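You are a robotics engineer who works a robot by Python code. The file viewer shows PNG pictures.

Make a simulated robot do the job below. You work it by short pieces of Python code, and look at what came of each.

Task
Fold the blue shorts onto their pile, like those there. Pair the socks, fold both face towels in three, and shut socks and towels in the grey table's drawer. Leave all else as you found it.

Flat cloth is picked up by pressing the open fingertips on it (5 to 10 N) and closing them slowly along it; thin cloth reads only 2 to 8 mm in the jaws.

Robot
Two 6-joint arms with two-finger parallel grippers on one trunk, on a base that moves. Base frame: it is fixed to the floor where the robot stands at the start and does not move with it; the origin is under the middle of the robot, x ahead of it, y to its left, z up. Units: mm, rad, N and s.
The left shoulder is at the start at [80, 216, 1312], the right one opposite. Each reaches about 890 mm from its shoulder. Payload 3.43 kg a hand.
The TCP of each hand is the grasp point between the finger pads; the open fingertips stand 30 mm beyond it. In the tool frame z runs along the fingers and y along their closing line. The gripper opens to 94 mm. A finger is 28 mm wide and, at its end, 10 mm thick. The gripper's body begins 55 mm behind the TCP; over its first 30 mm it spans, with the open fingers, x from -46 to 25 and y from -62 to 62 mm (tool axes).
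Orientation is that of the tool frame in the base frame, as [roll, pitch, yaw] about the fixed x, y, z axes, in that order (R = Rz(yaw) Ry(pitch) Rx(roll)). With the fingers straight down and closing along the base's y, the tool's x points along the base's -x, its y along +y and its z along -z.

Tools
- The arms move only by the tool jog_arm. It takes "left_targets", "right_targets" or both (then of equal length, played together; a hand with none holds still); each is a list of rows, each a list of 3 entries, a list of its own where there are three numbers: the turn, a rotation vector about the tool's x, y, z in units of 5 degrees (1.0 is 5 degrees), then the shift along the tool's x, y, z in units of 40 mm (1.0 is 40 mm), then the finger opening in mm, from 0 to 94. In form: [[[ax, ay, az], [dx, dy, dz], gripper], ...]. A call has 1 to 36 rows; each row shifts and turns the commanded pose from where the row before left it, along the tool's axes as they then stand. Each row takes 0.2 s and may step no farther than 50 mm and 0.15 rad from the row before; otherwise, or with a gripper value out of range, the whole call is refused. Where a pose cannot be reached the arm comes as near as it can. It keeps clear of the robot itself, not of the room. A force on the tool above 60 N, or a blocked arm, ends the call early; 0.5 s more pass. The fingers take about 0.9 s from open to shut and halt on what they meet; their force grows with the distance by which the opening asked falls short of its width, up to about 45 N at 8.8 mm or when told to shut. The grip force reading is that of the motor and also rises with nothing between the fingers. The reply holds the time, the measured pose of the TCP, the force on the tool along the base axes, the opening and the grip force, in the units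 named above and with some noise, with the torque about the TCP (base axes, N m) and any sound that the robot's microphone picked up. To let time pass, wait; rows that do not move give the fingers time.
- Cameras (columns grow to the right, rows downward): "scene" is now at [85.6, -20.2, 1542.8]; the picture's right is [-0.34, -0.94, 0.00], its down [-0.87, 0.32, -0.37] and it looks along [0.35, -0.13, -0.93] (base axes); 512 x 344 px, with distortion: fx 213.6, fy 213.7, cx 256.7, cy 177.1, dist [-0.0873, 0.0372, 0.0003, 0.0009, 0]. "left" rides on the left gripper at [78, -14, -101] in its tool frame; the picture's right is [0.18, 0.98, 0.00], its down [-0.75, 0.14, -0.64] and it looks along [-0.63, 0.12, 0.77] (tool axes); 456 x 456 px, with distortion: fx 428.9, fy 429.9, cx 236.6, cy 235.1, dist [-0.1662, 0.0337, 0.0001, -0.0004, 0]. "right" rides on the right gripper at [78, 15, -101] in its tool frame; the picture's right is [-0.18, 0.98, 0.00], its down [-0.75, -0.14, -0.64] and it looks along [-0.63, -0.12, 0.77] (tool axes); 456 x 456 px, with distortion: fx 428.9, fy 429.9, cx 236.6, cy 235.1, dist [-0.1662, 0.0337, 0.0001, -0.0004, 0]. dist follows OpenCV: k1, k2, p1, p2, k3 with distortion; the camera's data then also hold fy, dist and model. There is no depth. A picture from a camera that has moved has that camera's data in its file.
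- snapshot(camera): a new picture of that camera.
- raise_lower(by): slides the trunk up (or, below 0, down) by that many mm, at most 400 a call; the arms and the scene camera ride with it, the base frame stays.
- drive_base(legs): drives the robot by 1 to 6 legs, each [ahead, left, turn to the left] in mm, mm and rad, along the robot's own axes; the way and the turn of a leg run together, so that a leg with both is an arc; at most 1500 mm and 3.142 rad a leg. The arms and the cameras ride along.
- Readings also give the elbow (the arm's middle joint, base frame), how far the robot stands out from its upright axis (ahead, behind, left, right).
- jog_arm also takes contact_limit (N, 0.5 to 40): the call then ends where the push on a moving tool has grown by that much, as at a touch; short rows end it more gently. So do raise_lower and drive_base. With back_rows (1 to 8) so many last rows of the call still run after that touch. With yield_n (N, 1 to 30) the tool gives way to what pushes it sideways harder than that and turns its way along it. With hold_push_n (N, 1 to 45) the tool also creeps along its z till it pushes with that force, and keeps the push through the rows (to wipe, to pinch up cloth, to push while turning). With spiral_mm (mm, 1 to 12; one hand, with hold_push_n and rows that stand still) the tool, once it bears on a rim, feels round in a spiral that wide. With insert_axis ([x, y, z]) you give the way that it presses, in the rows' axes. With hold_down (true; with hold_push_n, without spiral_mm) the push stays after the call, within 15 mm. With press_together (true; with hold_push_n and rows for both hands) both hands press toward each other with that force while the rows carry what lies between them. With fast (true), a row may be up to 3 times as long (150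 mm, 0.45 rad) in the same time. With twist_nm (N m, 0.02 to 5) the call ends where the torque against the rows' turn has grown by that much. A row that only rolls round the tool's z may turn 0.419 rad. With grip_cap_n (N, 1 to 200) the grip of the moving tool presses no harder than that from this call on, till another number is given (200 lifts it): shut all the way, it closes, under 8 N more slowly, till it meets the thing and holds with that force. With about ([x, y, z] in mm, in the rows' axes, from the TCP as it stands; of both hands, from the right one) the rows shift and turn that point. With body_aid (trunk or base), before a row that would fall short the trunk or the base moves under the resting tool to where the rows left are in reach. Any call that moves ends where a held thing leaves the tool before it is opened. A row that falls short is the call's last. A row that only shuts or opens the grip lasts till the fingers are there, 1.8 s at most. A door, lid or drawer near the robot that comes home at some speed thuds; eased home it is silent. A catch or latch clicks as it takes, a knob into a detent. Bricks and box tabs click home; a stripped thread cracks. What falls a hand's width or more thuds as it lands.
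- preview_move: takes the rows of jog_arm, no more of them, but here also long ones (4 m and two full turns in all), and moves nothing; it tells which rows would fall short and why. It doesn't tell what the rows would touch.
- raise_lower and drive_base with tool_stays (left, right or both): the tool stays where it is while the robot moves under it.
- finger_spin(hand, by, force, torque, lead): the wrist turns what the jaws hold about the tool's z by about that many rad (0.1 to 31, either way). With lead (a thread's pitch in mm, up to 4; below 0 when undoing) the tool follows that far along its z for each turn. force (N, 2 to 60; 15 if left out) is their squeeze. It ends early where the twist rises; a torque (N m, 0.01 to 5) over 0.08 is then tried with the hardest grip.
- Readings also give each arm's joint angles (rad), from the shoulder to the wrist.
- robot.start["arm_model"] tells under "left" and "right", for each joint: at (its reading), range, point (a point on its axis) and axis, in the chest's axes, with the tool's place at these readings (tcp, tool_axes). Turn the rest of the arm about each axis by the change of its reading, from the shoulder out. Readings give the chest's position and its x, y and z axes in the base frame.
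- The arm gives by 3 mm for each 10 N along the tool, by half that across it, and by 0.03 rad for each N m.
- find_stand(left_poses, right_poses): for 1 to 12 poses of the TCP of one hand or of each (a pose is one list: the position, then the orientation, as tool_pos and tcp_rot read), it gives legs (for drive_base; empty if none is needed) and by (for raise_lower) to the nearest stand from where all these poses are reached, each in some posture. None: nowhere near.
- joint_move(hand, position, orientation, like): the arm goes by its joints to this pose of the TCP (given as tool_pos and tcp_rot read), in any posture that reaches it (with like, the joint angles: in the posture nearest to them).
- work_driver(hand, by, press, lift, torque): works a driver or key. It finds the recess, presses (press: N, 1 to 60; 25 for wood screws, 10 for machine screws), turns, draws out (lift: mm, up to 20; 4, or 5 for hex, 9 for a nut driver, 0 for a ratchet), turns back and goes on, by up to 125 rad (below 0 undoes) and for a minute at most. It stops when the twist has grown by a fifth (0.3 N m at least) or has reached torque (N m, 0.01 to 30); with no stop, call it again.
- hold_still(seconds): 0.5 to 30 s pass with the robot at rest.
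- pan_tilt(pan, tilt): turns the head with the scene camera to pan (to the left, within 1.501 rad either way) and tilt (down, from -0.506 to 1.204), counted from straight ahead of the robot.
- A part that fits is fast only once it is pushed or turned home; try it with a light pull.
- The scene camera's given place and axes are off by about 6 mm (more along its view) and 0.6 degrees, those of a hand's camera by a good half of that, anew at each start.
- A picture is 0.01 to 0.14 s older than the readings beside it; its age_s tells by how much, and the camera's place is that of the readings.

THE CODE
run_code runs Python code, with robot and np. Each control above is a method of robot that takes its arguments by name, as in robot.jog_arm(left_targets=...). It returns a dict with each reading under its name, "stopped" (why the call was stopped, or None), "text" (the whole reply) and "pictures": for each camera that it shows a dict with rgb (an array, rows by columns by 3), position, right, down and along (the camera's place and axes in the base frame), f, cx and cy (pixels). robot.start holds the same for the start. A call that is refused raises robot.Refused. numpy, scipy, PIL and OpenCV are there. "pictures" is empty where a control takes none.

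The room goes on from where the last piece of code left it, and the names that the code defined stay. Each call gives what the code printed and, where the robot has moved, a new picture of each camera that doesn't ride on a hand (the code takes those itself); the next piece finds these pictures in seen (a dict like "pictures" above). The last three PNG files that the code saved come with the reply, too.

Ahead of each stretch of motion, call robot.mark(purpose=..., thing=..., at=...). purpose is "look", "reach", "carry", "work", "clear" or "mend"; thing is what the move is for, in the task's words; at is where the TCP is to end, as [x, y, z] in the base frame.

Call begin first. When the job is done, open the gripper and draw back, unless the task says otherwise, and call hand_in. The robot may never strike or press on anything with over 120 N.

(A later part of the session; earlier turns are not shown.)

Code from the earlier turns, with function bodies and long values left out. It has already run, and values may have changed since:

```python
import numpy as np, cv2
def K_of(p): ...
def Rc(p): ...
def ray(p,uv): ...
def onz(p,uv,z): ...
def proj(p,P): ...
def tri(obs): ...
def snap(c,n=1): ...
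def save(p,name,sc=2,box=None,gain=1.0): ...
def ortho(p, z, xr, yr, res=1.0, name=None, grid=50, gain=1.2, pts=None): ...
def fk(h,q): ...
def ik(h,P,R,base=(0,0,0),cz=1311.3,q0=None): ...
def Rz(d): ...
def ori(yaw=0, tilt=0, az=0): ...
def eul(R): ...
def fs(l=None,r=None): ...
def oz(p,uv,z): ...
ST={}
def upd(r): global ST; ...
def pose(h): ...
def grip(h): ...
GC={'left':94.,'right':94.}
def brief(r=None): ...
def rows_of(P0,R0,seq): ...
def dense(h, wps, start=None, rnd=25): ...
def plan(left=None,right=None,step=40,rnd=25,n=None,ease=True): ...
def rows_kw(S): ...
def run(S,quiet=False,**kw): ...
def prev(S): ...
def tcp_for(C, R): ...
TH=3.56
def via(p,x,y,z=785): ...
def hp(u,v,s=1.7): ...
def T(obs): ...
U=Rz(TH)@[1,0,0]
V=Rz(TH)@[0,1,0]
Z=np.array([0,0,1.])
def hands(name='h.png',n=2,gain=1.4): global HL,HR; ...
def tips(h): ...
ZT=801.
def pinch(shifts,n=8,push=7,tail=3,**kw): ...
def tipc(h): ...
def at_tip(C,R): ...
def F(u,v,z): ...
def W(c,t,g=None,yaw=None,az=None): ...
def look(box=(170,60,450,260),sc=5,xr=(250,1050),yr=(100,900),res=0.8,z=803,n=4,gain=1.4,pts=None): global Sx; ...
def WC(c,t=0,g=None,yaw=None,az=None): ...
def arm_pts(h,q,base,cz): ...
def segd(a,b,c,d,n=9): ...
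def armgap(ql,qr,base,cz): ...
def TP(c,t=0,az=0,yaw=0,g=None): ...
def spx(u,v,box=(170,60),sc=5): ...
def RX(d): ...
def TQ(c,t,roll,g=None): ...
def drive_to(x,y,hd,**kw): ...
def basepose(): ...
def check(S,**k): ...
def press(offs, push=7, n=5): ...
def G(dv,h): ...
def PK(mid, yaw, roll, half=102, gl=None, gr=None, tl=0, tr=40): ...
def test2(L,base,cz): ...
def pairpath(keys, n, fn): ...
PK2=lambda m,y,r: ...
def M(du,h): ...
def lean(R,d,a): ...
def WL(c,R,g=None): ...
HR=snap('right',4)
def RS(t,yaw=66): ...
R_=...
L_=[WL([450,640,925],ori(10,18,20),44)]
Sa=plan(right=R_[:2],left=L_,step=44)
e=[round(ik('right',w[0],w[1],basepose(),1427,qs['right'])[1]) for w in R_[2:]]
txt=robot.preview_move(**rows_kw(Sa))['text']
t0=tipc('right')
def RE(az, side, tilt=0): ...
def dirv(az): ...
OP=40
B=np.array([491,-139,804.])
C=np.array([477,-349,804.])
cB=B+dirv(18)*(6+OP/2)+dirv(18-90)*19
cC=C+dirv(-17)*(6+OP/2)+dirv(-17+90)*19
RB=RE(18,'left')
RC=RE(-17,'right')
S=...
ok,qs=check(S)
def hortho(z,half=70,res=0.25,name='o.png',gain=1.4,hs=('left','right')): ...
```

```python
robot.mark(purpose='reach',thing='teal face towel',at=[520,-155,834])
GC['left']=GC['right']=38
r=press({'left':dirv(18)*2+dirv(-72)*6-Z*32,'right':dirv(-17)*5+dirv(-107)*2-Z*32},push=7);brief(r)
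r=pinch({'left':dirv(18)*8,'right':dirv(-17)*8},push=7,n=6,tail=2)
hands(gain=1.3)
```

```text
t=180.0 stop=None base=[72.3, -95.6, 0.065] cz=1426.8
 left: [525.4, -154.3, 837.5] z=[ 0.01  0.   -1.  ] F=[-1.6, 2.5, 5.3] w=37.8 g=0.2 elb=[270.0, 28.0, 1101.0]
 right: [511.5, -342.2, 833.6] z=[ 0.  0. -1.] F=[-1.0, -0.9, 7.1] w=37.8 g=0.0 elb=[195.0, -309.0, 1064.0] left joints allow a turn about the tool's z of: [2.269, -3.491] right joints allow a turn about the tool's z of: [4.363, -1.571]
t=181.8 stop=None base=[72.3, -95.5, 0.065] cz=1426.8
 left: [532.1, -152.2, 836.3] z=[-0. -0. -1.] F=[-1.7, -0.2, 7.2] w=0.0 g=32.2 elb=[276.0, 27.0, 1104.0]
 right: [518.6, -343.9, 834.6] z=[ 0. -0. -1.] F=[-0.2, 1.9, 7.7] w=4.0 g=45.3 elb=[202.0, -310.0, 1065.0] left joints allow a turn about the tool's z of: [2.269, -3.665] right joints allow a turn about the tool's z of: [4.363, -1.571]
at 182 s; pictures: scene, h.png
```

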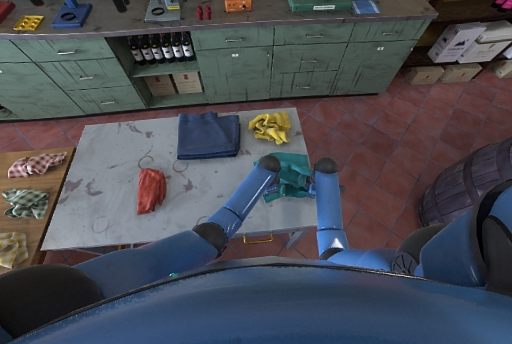

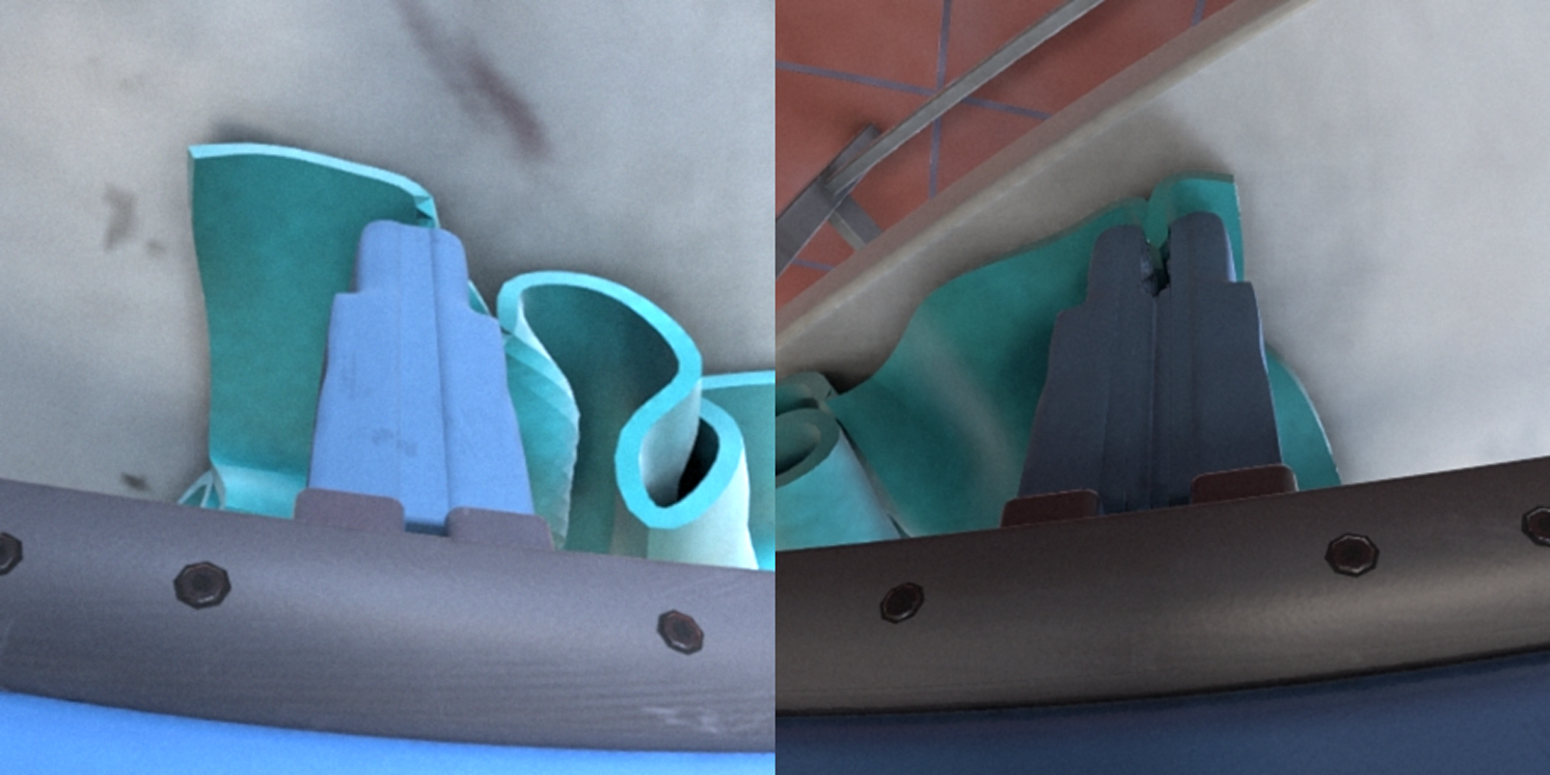

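```python
e=onz(HL,[hp(192,155),hp(203,270),hp(211,400),hp(330,160)],804);print(np.round(e))
ed=(e[2]-e[0]);ed/=np.linalg.norm(ed);n_=np.array([-ed[1],ed[0],0]);az=np.degrees(np.arctan2(n_[1],n_[0]));print(az)
cB=e[0]+n_*(6+17)+ed*19;RB=RE(az,'left');print(cB,tipc('left'))
robot.mark(purpose='mend',thing='teal face towel',at=at_tip(cB,RB).tolist())
t0=tipc('left')
S={'left':[WL(t0+Z*12,pose('left')[1],2),WL((t0+cB)/2+Z*16,RB,20),WL(cB+Z*14,RB,34),WL(cB+Z*8,RB,34),WL(cB+Z*4,RB,34)]}
run(S,quiet=True)
r=run({'left':[(pose('left')[0]-Z*1.5,pose('left')[1],34)]*4},hold_push_n=7);print(tipc('left'))
r=pinch({'left':n_*8},push=7,n=6,tail=2)
hands(gain=1.3)
```

```text
[[ 484. -146.  804.]
 [ 495. -169.  804.]
 [ 508. -202.  804.]
 [ 508. -135.  804.]]
23.05570129716142
[ 512.66352711 -154.38503133  804.        ] [ 532.0732468  -152.27188283  806.30009805]
t=184.0 stop=None base=[72.3, -95.6, 0.065] cz=1426.8
 left: [512.7, -154.0, 836.0] z=[ 0.01  0.   -1.  ] F=[-0.6, 2.5, 6.8] w=33.9 g=0.0 elb=[260.0, 33.0, 1096.0]
 right: [518.6, -343.9, 834.6] z=[ 0. -0. -1.] F=[-0.5, 1.8, 7.6] w=4.0 g=45.0 elb=[202.0, -310.0, 1065.0] left joints allow a turn about the tool's z of: [2.443, -3.491]
[ 512.87788691 -153.98971252  806.00052916]
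t=186.0 stop=None base=[72.3, -95.6, 0.065] cz=1426.8
 left: [520.4, -151.7, 835.8] z=[ 0.  0. -1.] F=[-1.5, 2.1, 6.2] w=0.0 g=32.2 elb=[266.0, 32.0, 1099.0]
 right: [518.6, -343.9, 834.6] z=[ 0. -0. -1.] F=[-0.2, 1.8, 7.1] w=4.0 g=45.1 elb=[202.0, -310.0, 1065.0] left joints allow a turn about the tool's z of: [2.443, -3.491]
at 186 s; pictures: scene, h.png
```

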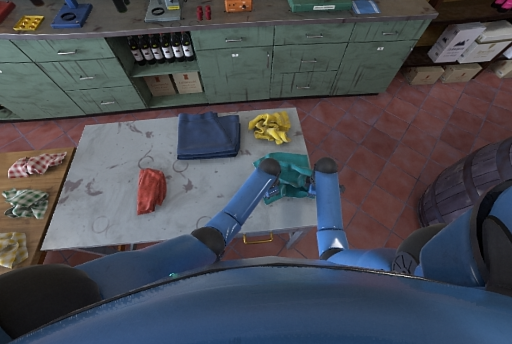

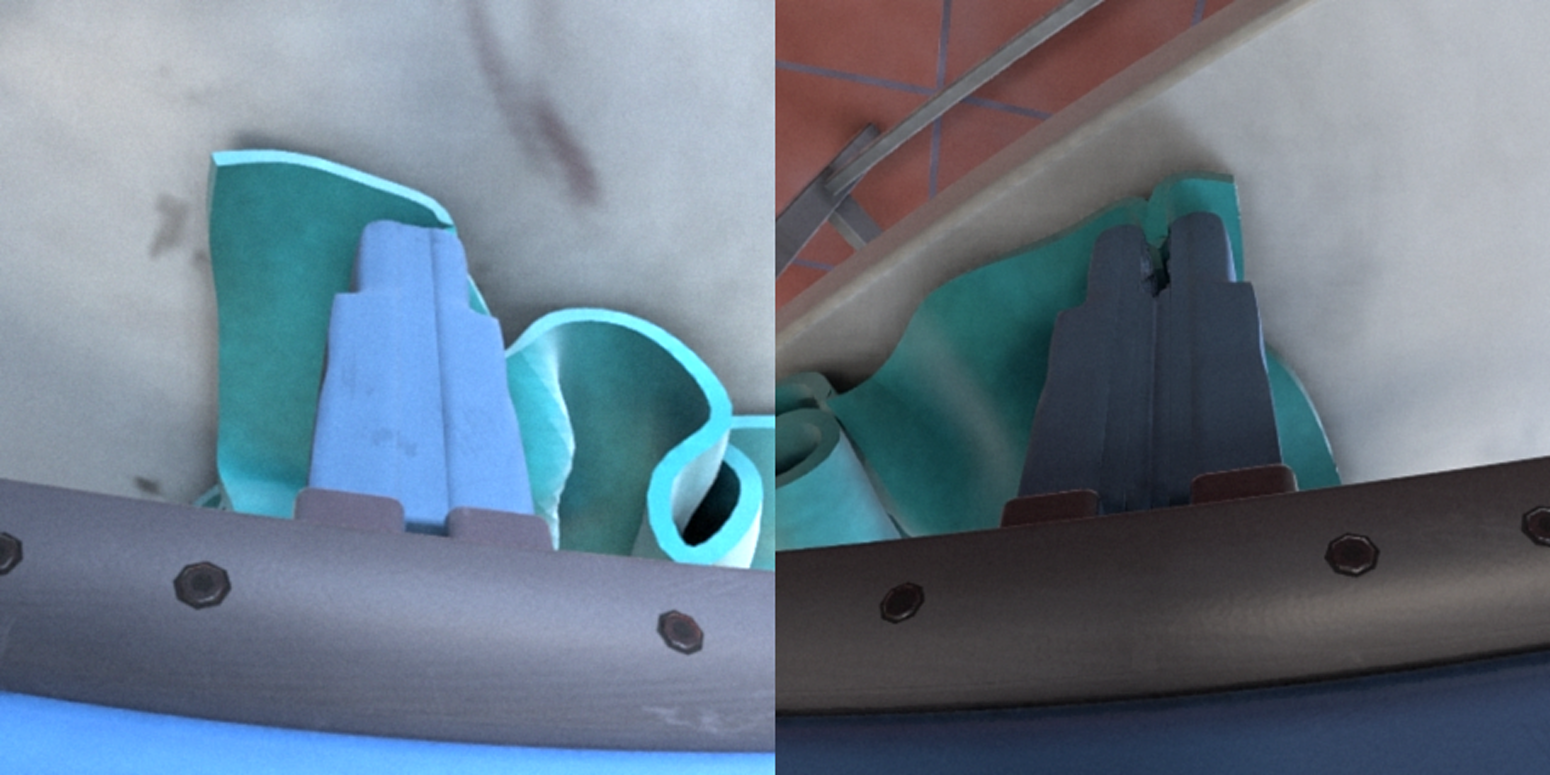

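```python
e=onz(HL,[hp(214,160),hp(212,270),hp(218,400)],804);print(np.round(e))
ed=(e[2]-e[0]);ed/=np.linalg.norm(ed);n_=np.array([-ed[1],ed[0],0]);az=np.degrees(np.arctan2(n_[1],n_[0]));print(az)
def onfinger(f,az,side,tilt,op):
    # pose with the near fingertip's inner edge at f
    R=RE(az,side,tilt);y=R[:,1]*np.sign(R[:,1]@dirv(az));return WL(np.array(f,float)+y*op/2,R,op)
f0=e[0]+n_*7+ed*19
robot.mark(purpose='mend',thing='teal face towel',at=(f0+[-45,30,30]).tolist())
t0=tipc('left')
S={'left':[WL(t0+Z*10,pose('left')[1],2),onfinger(f0+Z*14+n_*8,az,'left',5,22),onfinger(f0+Z*10,az,'left',11,38),onfinger(f0+Z*4,az,'left',11,38),onfinger(f0+Z*2,az,'left',11,38)]}
run(S,quiet=True)
seq=[onfinger(f0-Z*0.5,az,'left',11,38)]*3+[onfinger(f0-Z*0.5+np.array([-52,22,0])*i/6,az-12*i/6,'left',11,38) for i in range(1,7)]
r=run({'left':seq},hold_push_n=6)
hands(gain=1.3);hortho(804,half=80,res=0.22);print(np.round(tips('left'),1))
```

```text
[[ 476. -148.  804.]
 [ 486. -170.  804.]
 [ 502. -202.  804.]]
25.63978515422273
t=189.5 stop=None base=[72.3, -95.6, 0.065] cz=1426.8
 left: [453.5, -137.8, 837.7] z=[ 0.19  0.04 -0.98] F=[3.2, -0.7, 10.9] w=37.1 g=0.1 elb=[188.0, 76.0, 1069.0]
 right: [518.8, -343.9, 834.6] z=[ 0. -0. -1.] F=[-0.3, 2.0, 7.7] w=4.0 g=44.4 elb=[202.0, -310.0, 1065.0] left joints allow a turn about the tool's z of: [2.443, -3.491]
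[[ 438.1 -127.4  804.6]
 [ 444.7 -154.6  804.8]
 [ 473.5 -118.8  811.7]
 [ 480.1 -146.   811.9]]
at 190 s; pictures: scene, h.png, o.png
```

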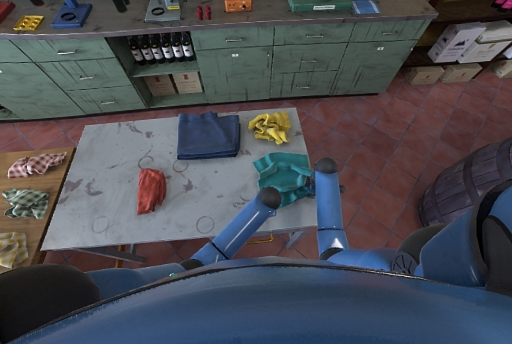

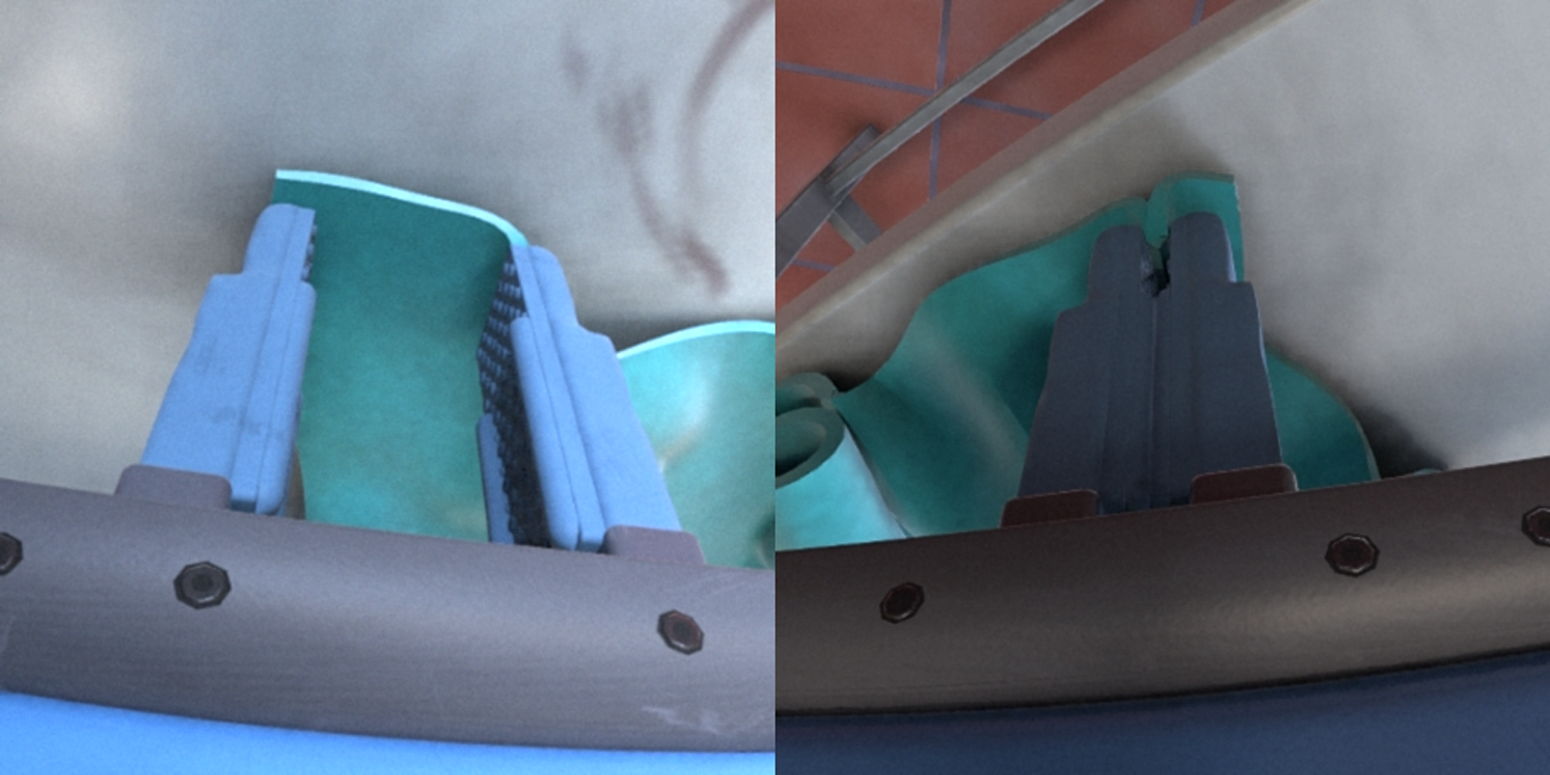

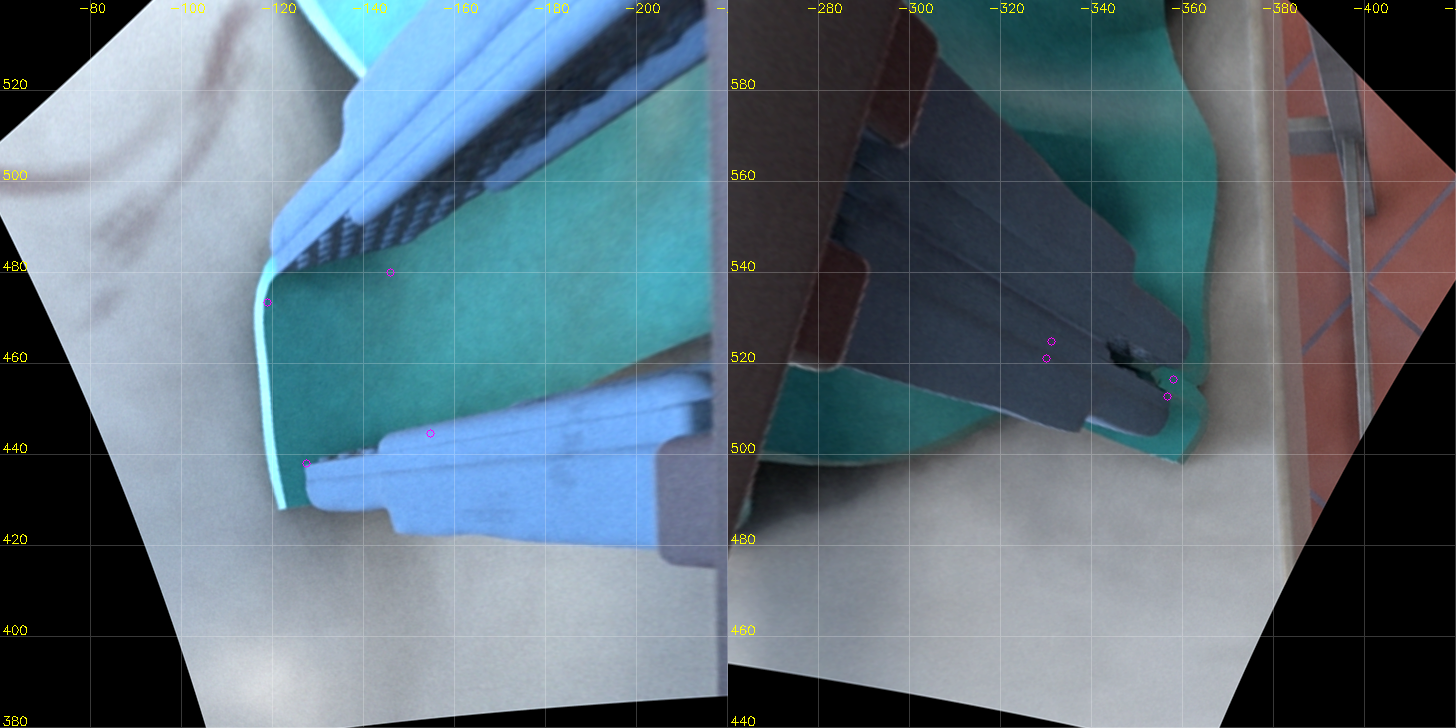

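```python
f1=tips('left')[:2].mean(0);az1=az-12
robot.mark(purpose='mend',thing='teal face towel',at=(f1+[30,8,30]).tolist())
seq=[onfinger(f1-Z*1,az1,'left',t,38) for t in (7,3,1,1,1)]
r=run({'left':seq},hold_push_n=8);print(np.round(tips('left'),1))
r=pinch({'left':dirv(az1)*12},push=8,n=6,tail=2)
hands(gain=1.3)
```

```text
t=191.0 stop=None base=[72.3, -95.6, 0.065] cz=1426.8
 left: [457.8, -136.3, 834.8] z=[ 0.03  0.01 -1.  ] F=[-1.0, -0.4, 7.0] w=37.4 g=0.0 elb=[209.0, 65.0, 1075.0]
 right: [518.7, -343.9, 834.6] z=[ 0. -0. -1.] F=[0.1, 1.8, 7.4] w=4.0 g=45.1 elb=[202.0, -310.0, 1065.0] left joints allow a turn about the tool's z of: [2.269, -3.491]
[[ 437.1 -126.9  804.3]
 [ 443.7 -154.1  804.3]
 [ 473.4 -118.1  805.3]
 [ 480.1 -145.3  805.3]]
t=192.8 stop=None base=[72.3, -95.6, 0.065] cz=1426.7
 left: [467.7, -133.0, 836.0] z=[ 0.02  0.01 -1.  ] F=[-4.1, 3.1, 9.8] w=8.0 g=6.3 elb=[216.0, 62.0, 1077.0]
 right: [518.7, -343.9, 834.7] z=[ 0. -0. -1.] F=[0.3, 1.6, 7.0] w=4.0 g=44.7 elb=[202.0, -310.0, 1065.0] left joints allow a turn about the tool's z of: [2.269, -3.665]
at 193 s; pictures: scene, h.png
```

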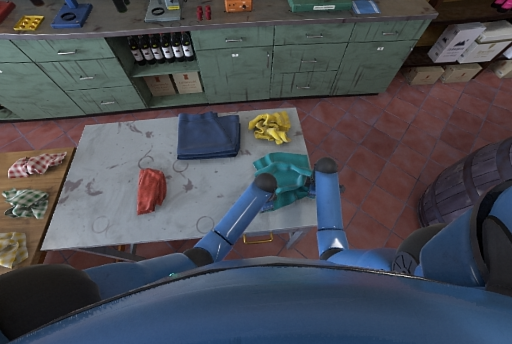

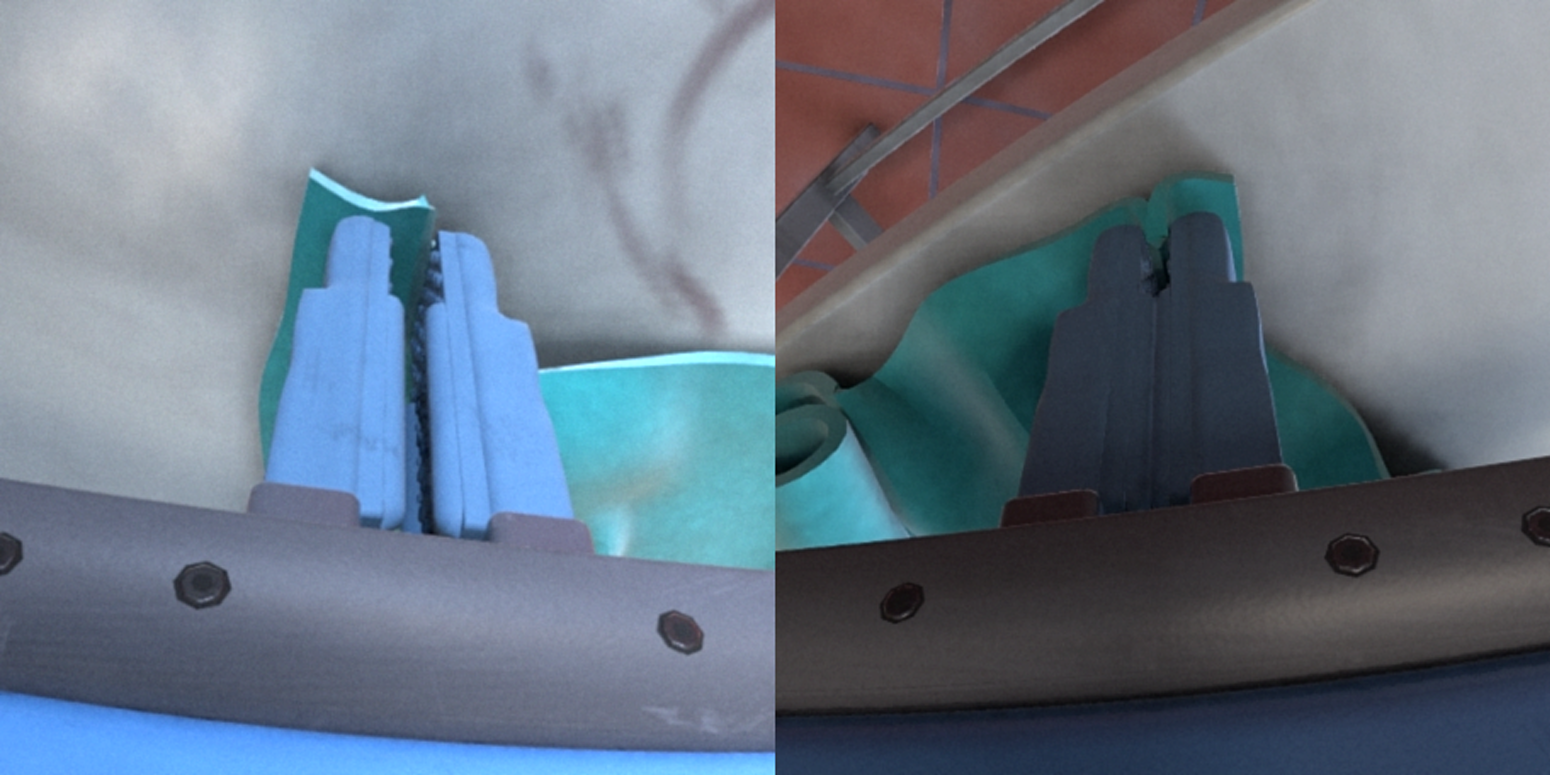

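```python
r=run({'left':[(pose('left')[0],pose('left')[1],0)]},hold_push_n=8)
hands(gain=1.3)
```

```text
t=193.3 stop=None base=[72.3, -95.6, 0.065] cz=1426.7
 left: [467.8, -133.0, 836.4] z=[ 0.02  0.01 -1.  ] F=[-3.3, 2.6, 8.2] w=7.8 g=5.3 elb=[216.0, 62.0, 1077.0]
 right: [518.7, -343.9, 834.6] z=[ 0. -0. -1.] F=[-0.1, 1.6, 7.6] w=4.0 g=44.9 elb=[202.0, -310.0, 1065.0] left joints allow a turn about the tool's z of: [2.269, -3.665]
at 193 s; pictures: scene, h.png
```

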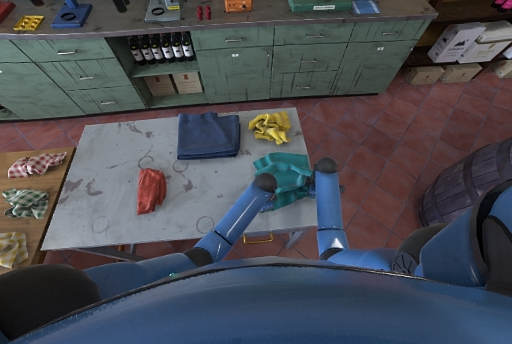

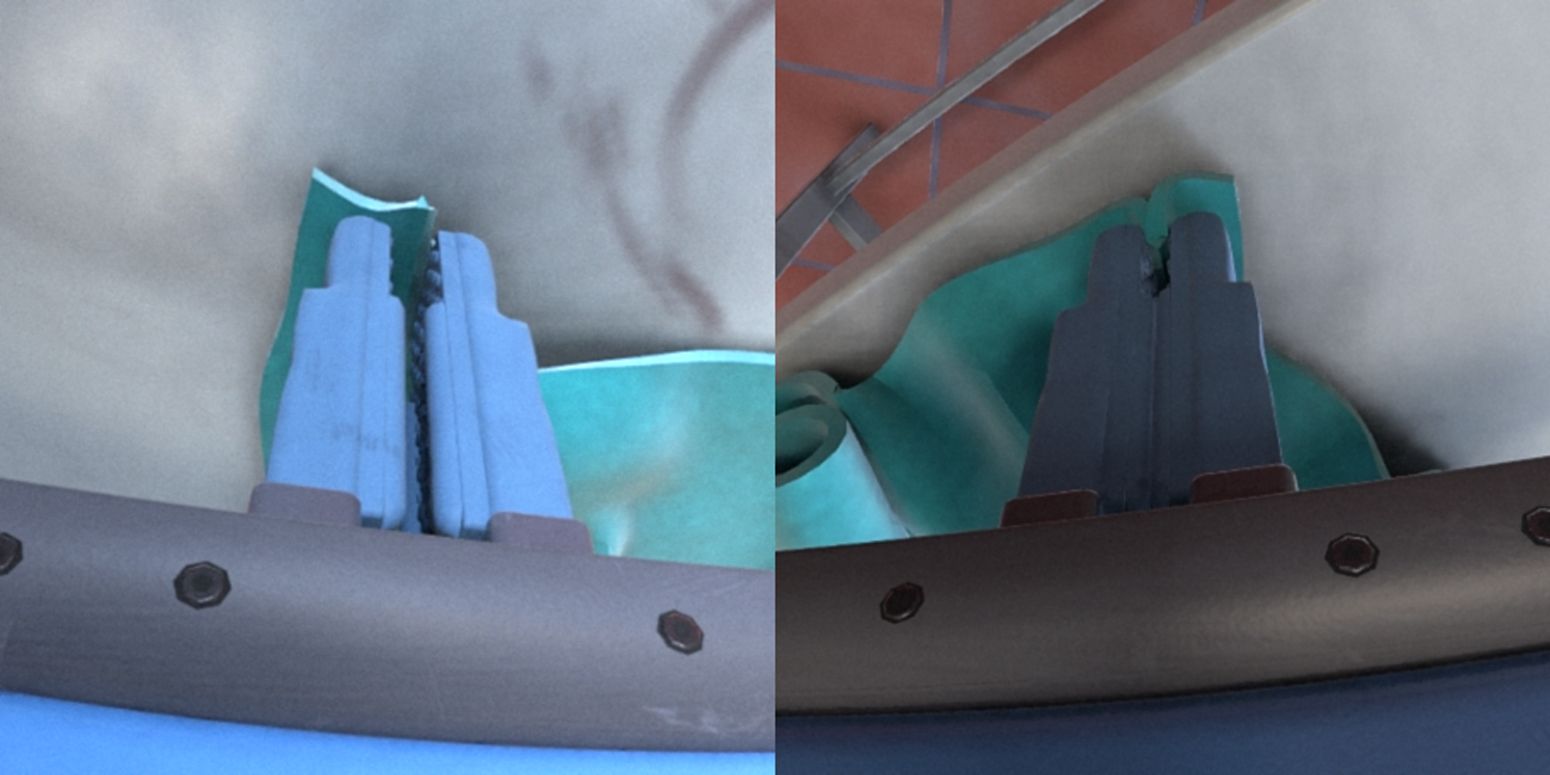

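```python
P,R=pose('left')
r=run({'left':[(P+Z*0.8*i,R,0) for i in (1,2,3)]})
hands(gain=1.3)
```

```text
t=194.0 stop=None base=[72.3, -95.6, 0.065] cz=1426.7
 left: [468.2, -132.9, 837.2] z=[ 0.02  0.01 -1.  ] F=[-1.8, 0.2, 5.5] w=7.7 g=4.3 elb=[216.0, 62.0, 1077.0]
 right: [518.8, -343.9, 834.6] z=[ 0. -0. -1.] F=[-0.4, 1.8, 7.8] w=4.0 g=44.9 elb=[202.0, -310.0, 1065.0] left joints allow a turn about the tool's z of: [2.269, -3.665]
at 194 s; pictures: scene, h.png
```

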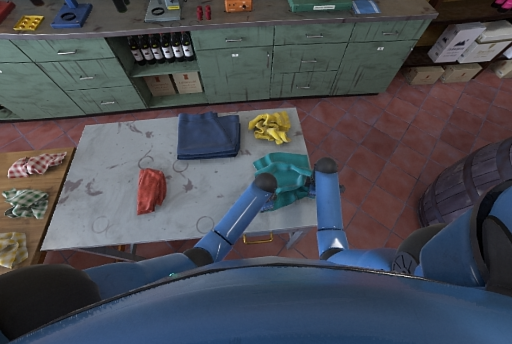

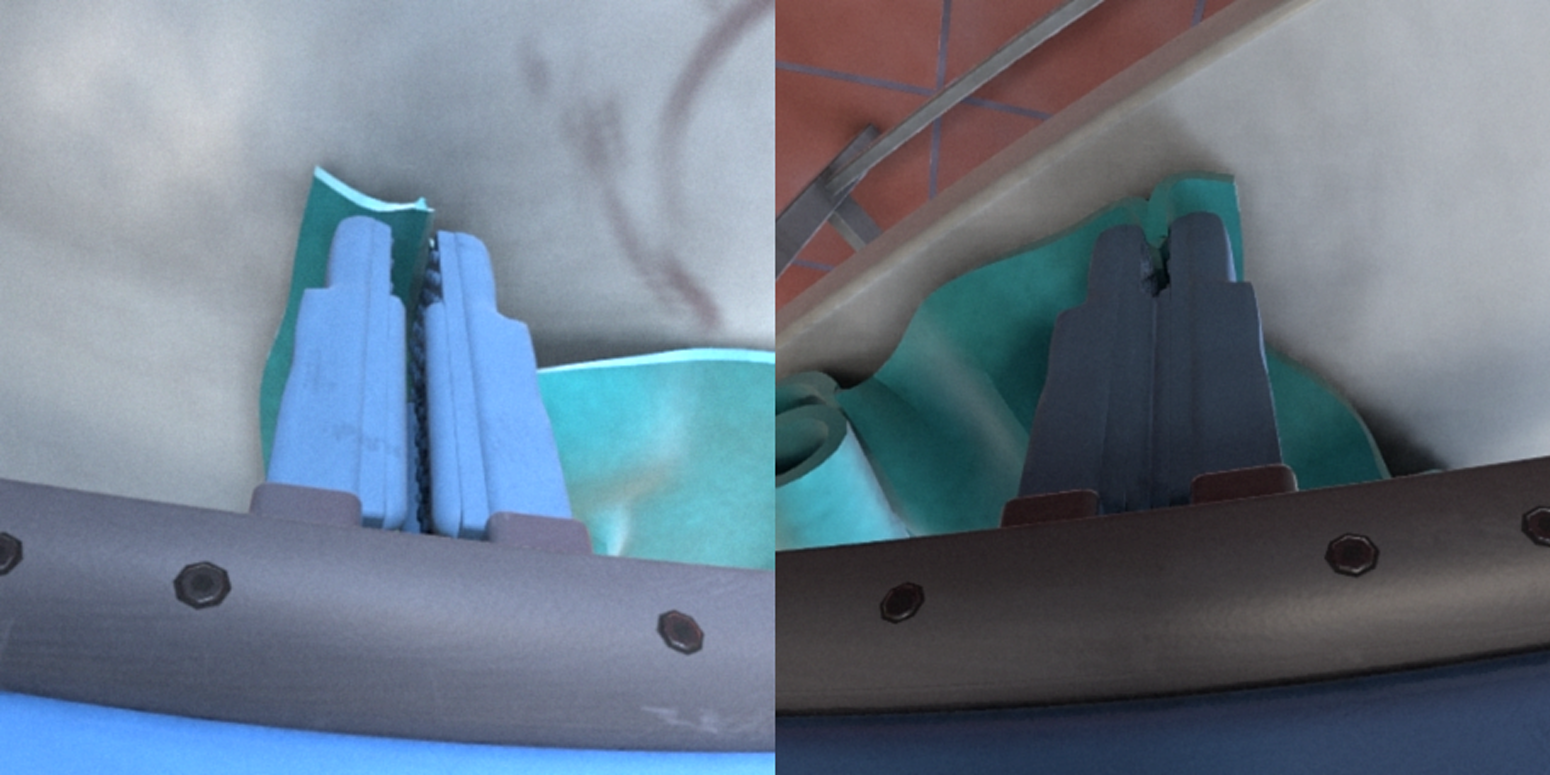

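```python
P,R=pose('left')
r=run({'left':[(P+Z*0.2,R,4),(P+Z*0.2,R,0),(P+Z*0.4,R,0),(P+Z*0.6,R,0)]})
hands(gain=1.3)
```

```text
t=195.4 stop=None base=[72.3, -95.6, 0.065] cz=1426.7
 left: [468.3, -133.0, 838.2] z=[ 0.02  0.01 -1.  ] F=[-2.1, 0.0, 3.8] w=3.7 g=45.0 elb=[216.0, 62.0, 1077.0]
 right: [518.8, -343.9, 834.6] z=[ 0. -0. -1.] F=[-0.7, 1.9, 8.1] w=4.0 g=44.9 elb=[202.0, -310.0, 1065.0] left joints allow a turn about the tool's z of: [2.269, -3.665]
at 195 s; pictures: scene, h.png
```

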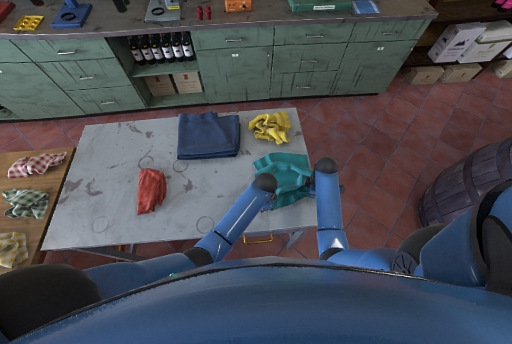

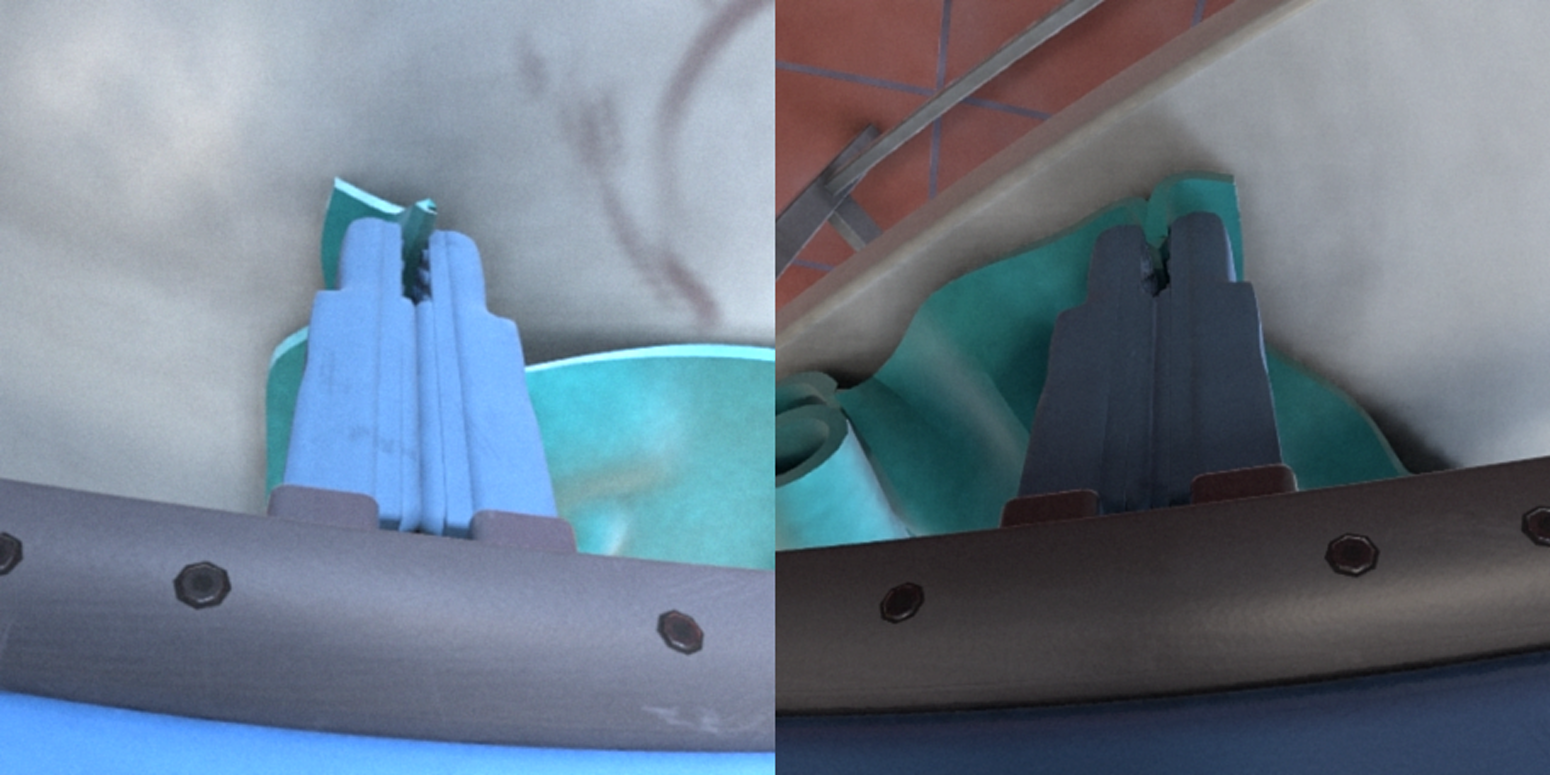

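```python
print(pose('left'),pose('right'),GC)
look((180,70,380,230),5,(330,1050),(-420,200),1.0,805,3,1.0)
```

```text
(array([ 468.3, -133. ,  838.2]), array([[-0.23206557,  0.97247743,  0.02081395],
       [ 0.97268729,  0.23189938,  0.01010483],
       [ 0.00499998,  0.02259045, -0.9997323 ]])) (array([ 518.8, -343.9,  834.6]), array([[-2.99532158e-01, -9.54086003e-01,  6.20929472e-04],
       [-9.54081488e-01,  2.99528568e-01, -3.33930233e-03],
       [ 2.99999550e-03, -1.59264575e-03, -9.99994232e-01]])) {'left': 0, 'right': np.float64(0.0)}
at 195 s; pictures: s.png, o.png
```

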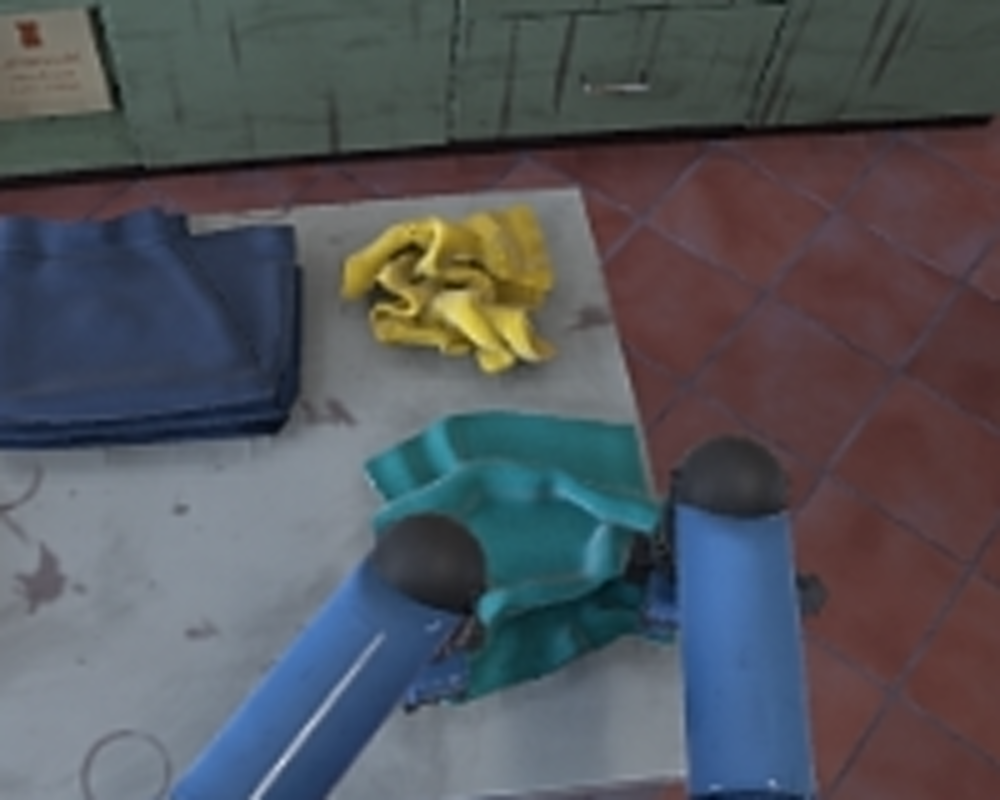

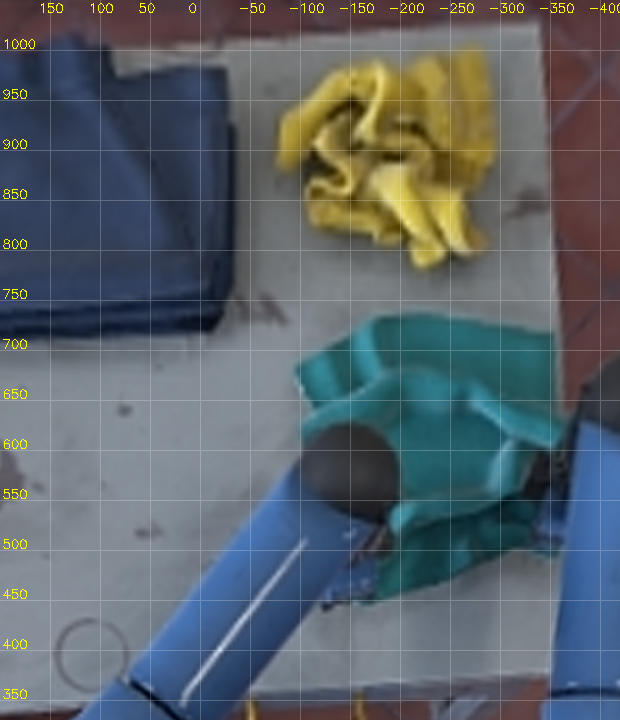

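```python
import time
hands(gain=1.3)
print(U,V,TH,ZT,basepose())
print({k:v for k,v in ST.items() if k not in('text','pictures')})
```

```text
[0.99807032 0.06209375 0.        ] [-0.06209375  0.99807032  0.        ] 3.56 801.0 (70.6, -95.4, 0.06384098246744722)
{'stopped': None, 'time_s': 195.4, 'left_tool_pos': [468.3, -133.0, 838.2], 'left_tcp_rot': [3.119, -0.005, 1.805], 'left_wrist_force': [-2.1, 0.0, 3.8], 'left_moment': [-0.26, -0.23, 0.07], 'left_gripper_width': 3.7, 'left_grasp_force': 45.0, 'left_joint angles': [-0.735, 0.176, 0.0, 1.407, -0.021, -1.573, -0.665], 'left_elbow': [216.0, 62.0, 1077.0], 'right_tool_pos': [518.8, -343.9, 834.6], 'right_tcp_rot': [-3.14, -0.003, -1.875], 'right_wrist_force': [-0.7, 1.9, 8.1], 'right_moment': [-0.1, 0.18, -0.11], 'right_gripper_width': 4.0, 'right_grasp_force': 44.9, 'right_joint angles': [0.169, 0.002, 0.0, 1.607, -0.003, -1.607, -1.372], 'right_elbow': [202.0, -310.0, 1065.0], "left joints allow a turn about the tool's z of": [2.269, -3.665], 'trunk travel left (down, up)': [-758.0, 82.0], 'robot x, y, heading': [72.3, -95.6, 0.065], 'stands out': [480.0, 400.0, 360.0, 370.0], 'chest position': [70.6, -95.4, 1426.7], 'chest axes': [[0.998, 0.0638, 0.0008], [-0.0638, 0.998, -0.0005], [-0.0008, 0.0005, 1.0]], 'head pan, tilt': [-0.099, 1.1]}
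at 195 s; pictures: h.png
```

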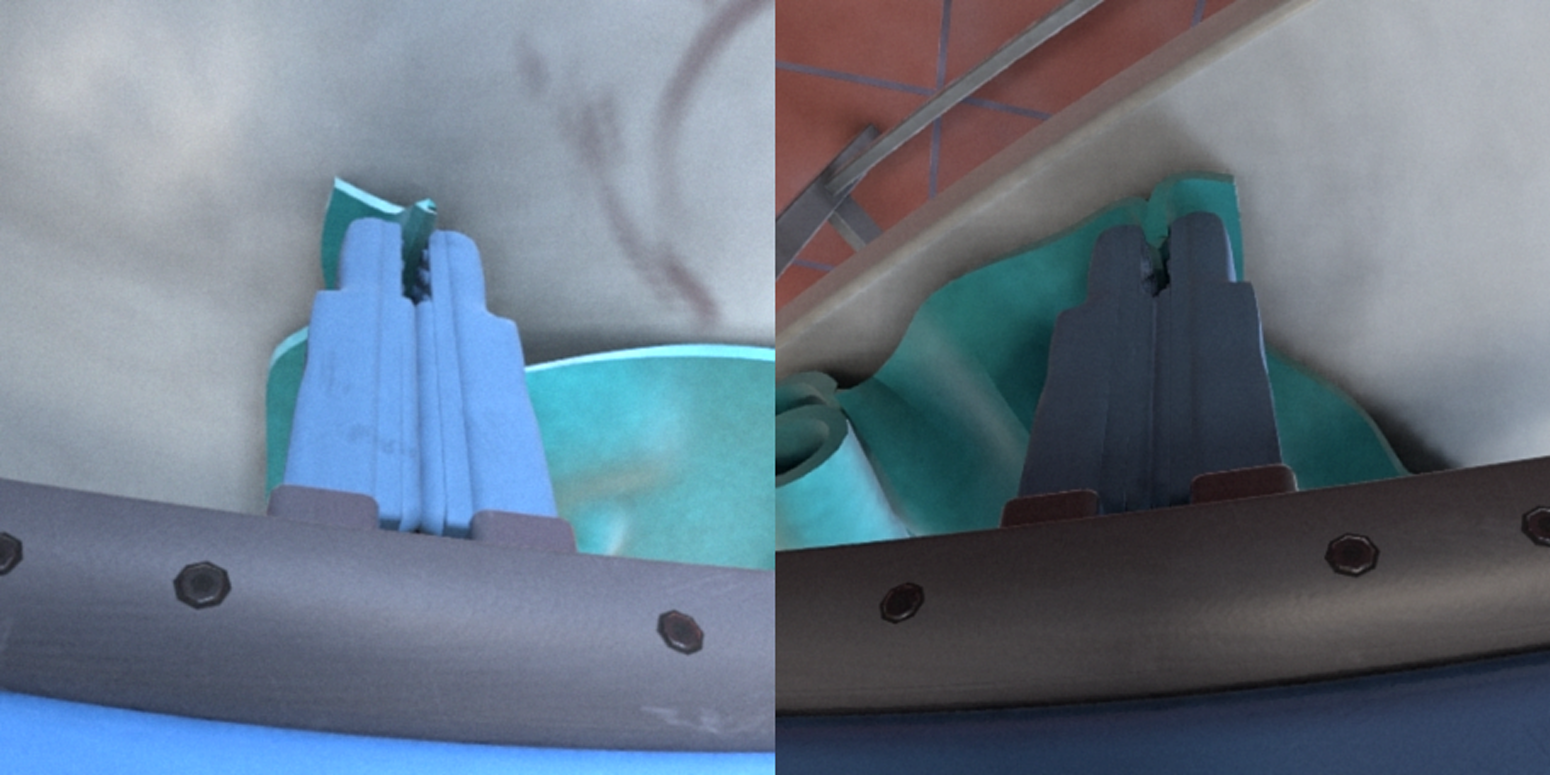

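```python
def fn2(mid,sep,line,azl,azr,tilt,dz=0):
    d=dirv(line+90)
    Rl=lean(RE(azl,'left'),U,tilt) if abs(tilt)>1e-6 else RE(azl,'left')
    Rr=lean(RE(azr,'right'),U,tilt) if abs(tilt)>1e-6 else RE(azr,'right')
    return WL(mid+d*sep/2+Z*dz/2,Rl),WL(mid-d*sep/2-Z*dz/2,Rr)
cl,cr=tipc('left'),tipc('right');mid0=(cl+cr)/2;dd=cl-cr
sep0=np.hypot(*dd[:2]);line0=np.degrees(np.arctan2(dd[1],dd[0]))-90
print(mid0,sep0,line0,dd)
keys=[(mid0,sep0,line0,13.4,-17.4,0,dd[2]),
      (mid0+[20,8,60],sep0,line0-3,10,-10,6,0),
      (np.array([570,-205,1000.]),222,TH,TH,TH,25,0),
      (np.array([620,-195,1120.]),225,TH,TH,TH,42,0)]
S=pairpath(keys,16,fn2)
ok,qs=check(S);print(ok,armgap(qs['left'],qs['right'],basepose(),1427));prev(S)
```

```text
[ 493.87152321 -238.34851705  806.40410202] 217.11408724150547 13.285674677271942 [-49.89420936 211.30332404   3.60785795]
left n 16 maxerr 0.0 @ 4 low elbow [ 215.   67. 1076.] maxdq 0.07 qend [-0.66  0.29  0.    2.08 -0.43 -1.74 -1.13]
right n 16 maxerr 0.0 @ 13 low elbow [ 188. -307. 1063.] maxdq 0.08 qend [ 0.1   0.11  0.    2.35  0.07 -1.73 -1.63]
True 225.00000742500094
every row is in reach
at 195 s; pictures: scene
```

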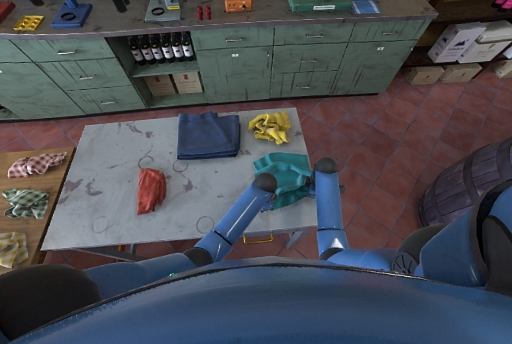

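```python
print(pose('left')[0],pose('right')[0],ST['time_s'])
S=pairpath(keys,16,fn2)
robot.mark(purpose='work',thing='teal face towel',at=[float(v) for v in S['left'][-1][0]])
r=run(S)
look((170,60,400,250),4,(330,1050),(-420,200),1.0,805,3,1.0)
hands(gain=1.2)
```

```text
[ 468.3 -133.   838.2] [ 518.8 -343.9  834.6] 195.4
t=198.9 stop=None base=[72.3, -95.6, 0.065] cz=1426.7
 left: [595.7, -83.6, 1140.4] z=[ 0.66  0.04 -0.75] F=[-0.3, 2.1, -0.4] w=3.4 g=45.3 elb=[254.0, 46.0, 1091.0]
 right: [607.2, -309.8, 1140.0] z=[ 0.67  0.05 -0.74] F=[0.0, 0.9, 0.3] w=3.8 g=44.5 elb=[240.0, -310.0, 1070.0] left joints allow a turn about the tool's z of: [1.745, -4.014] right joints allow a turn about the tool's z of: [4.538, -1.222]
at 200 s; pictures: scene, s.png, o.png, h.png
```

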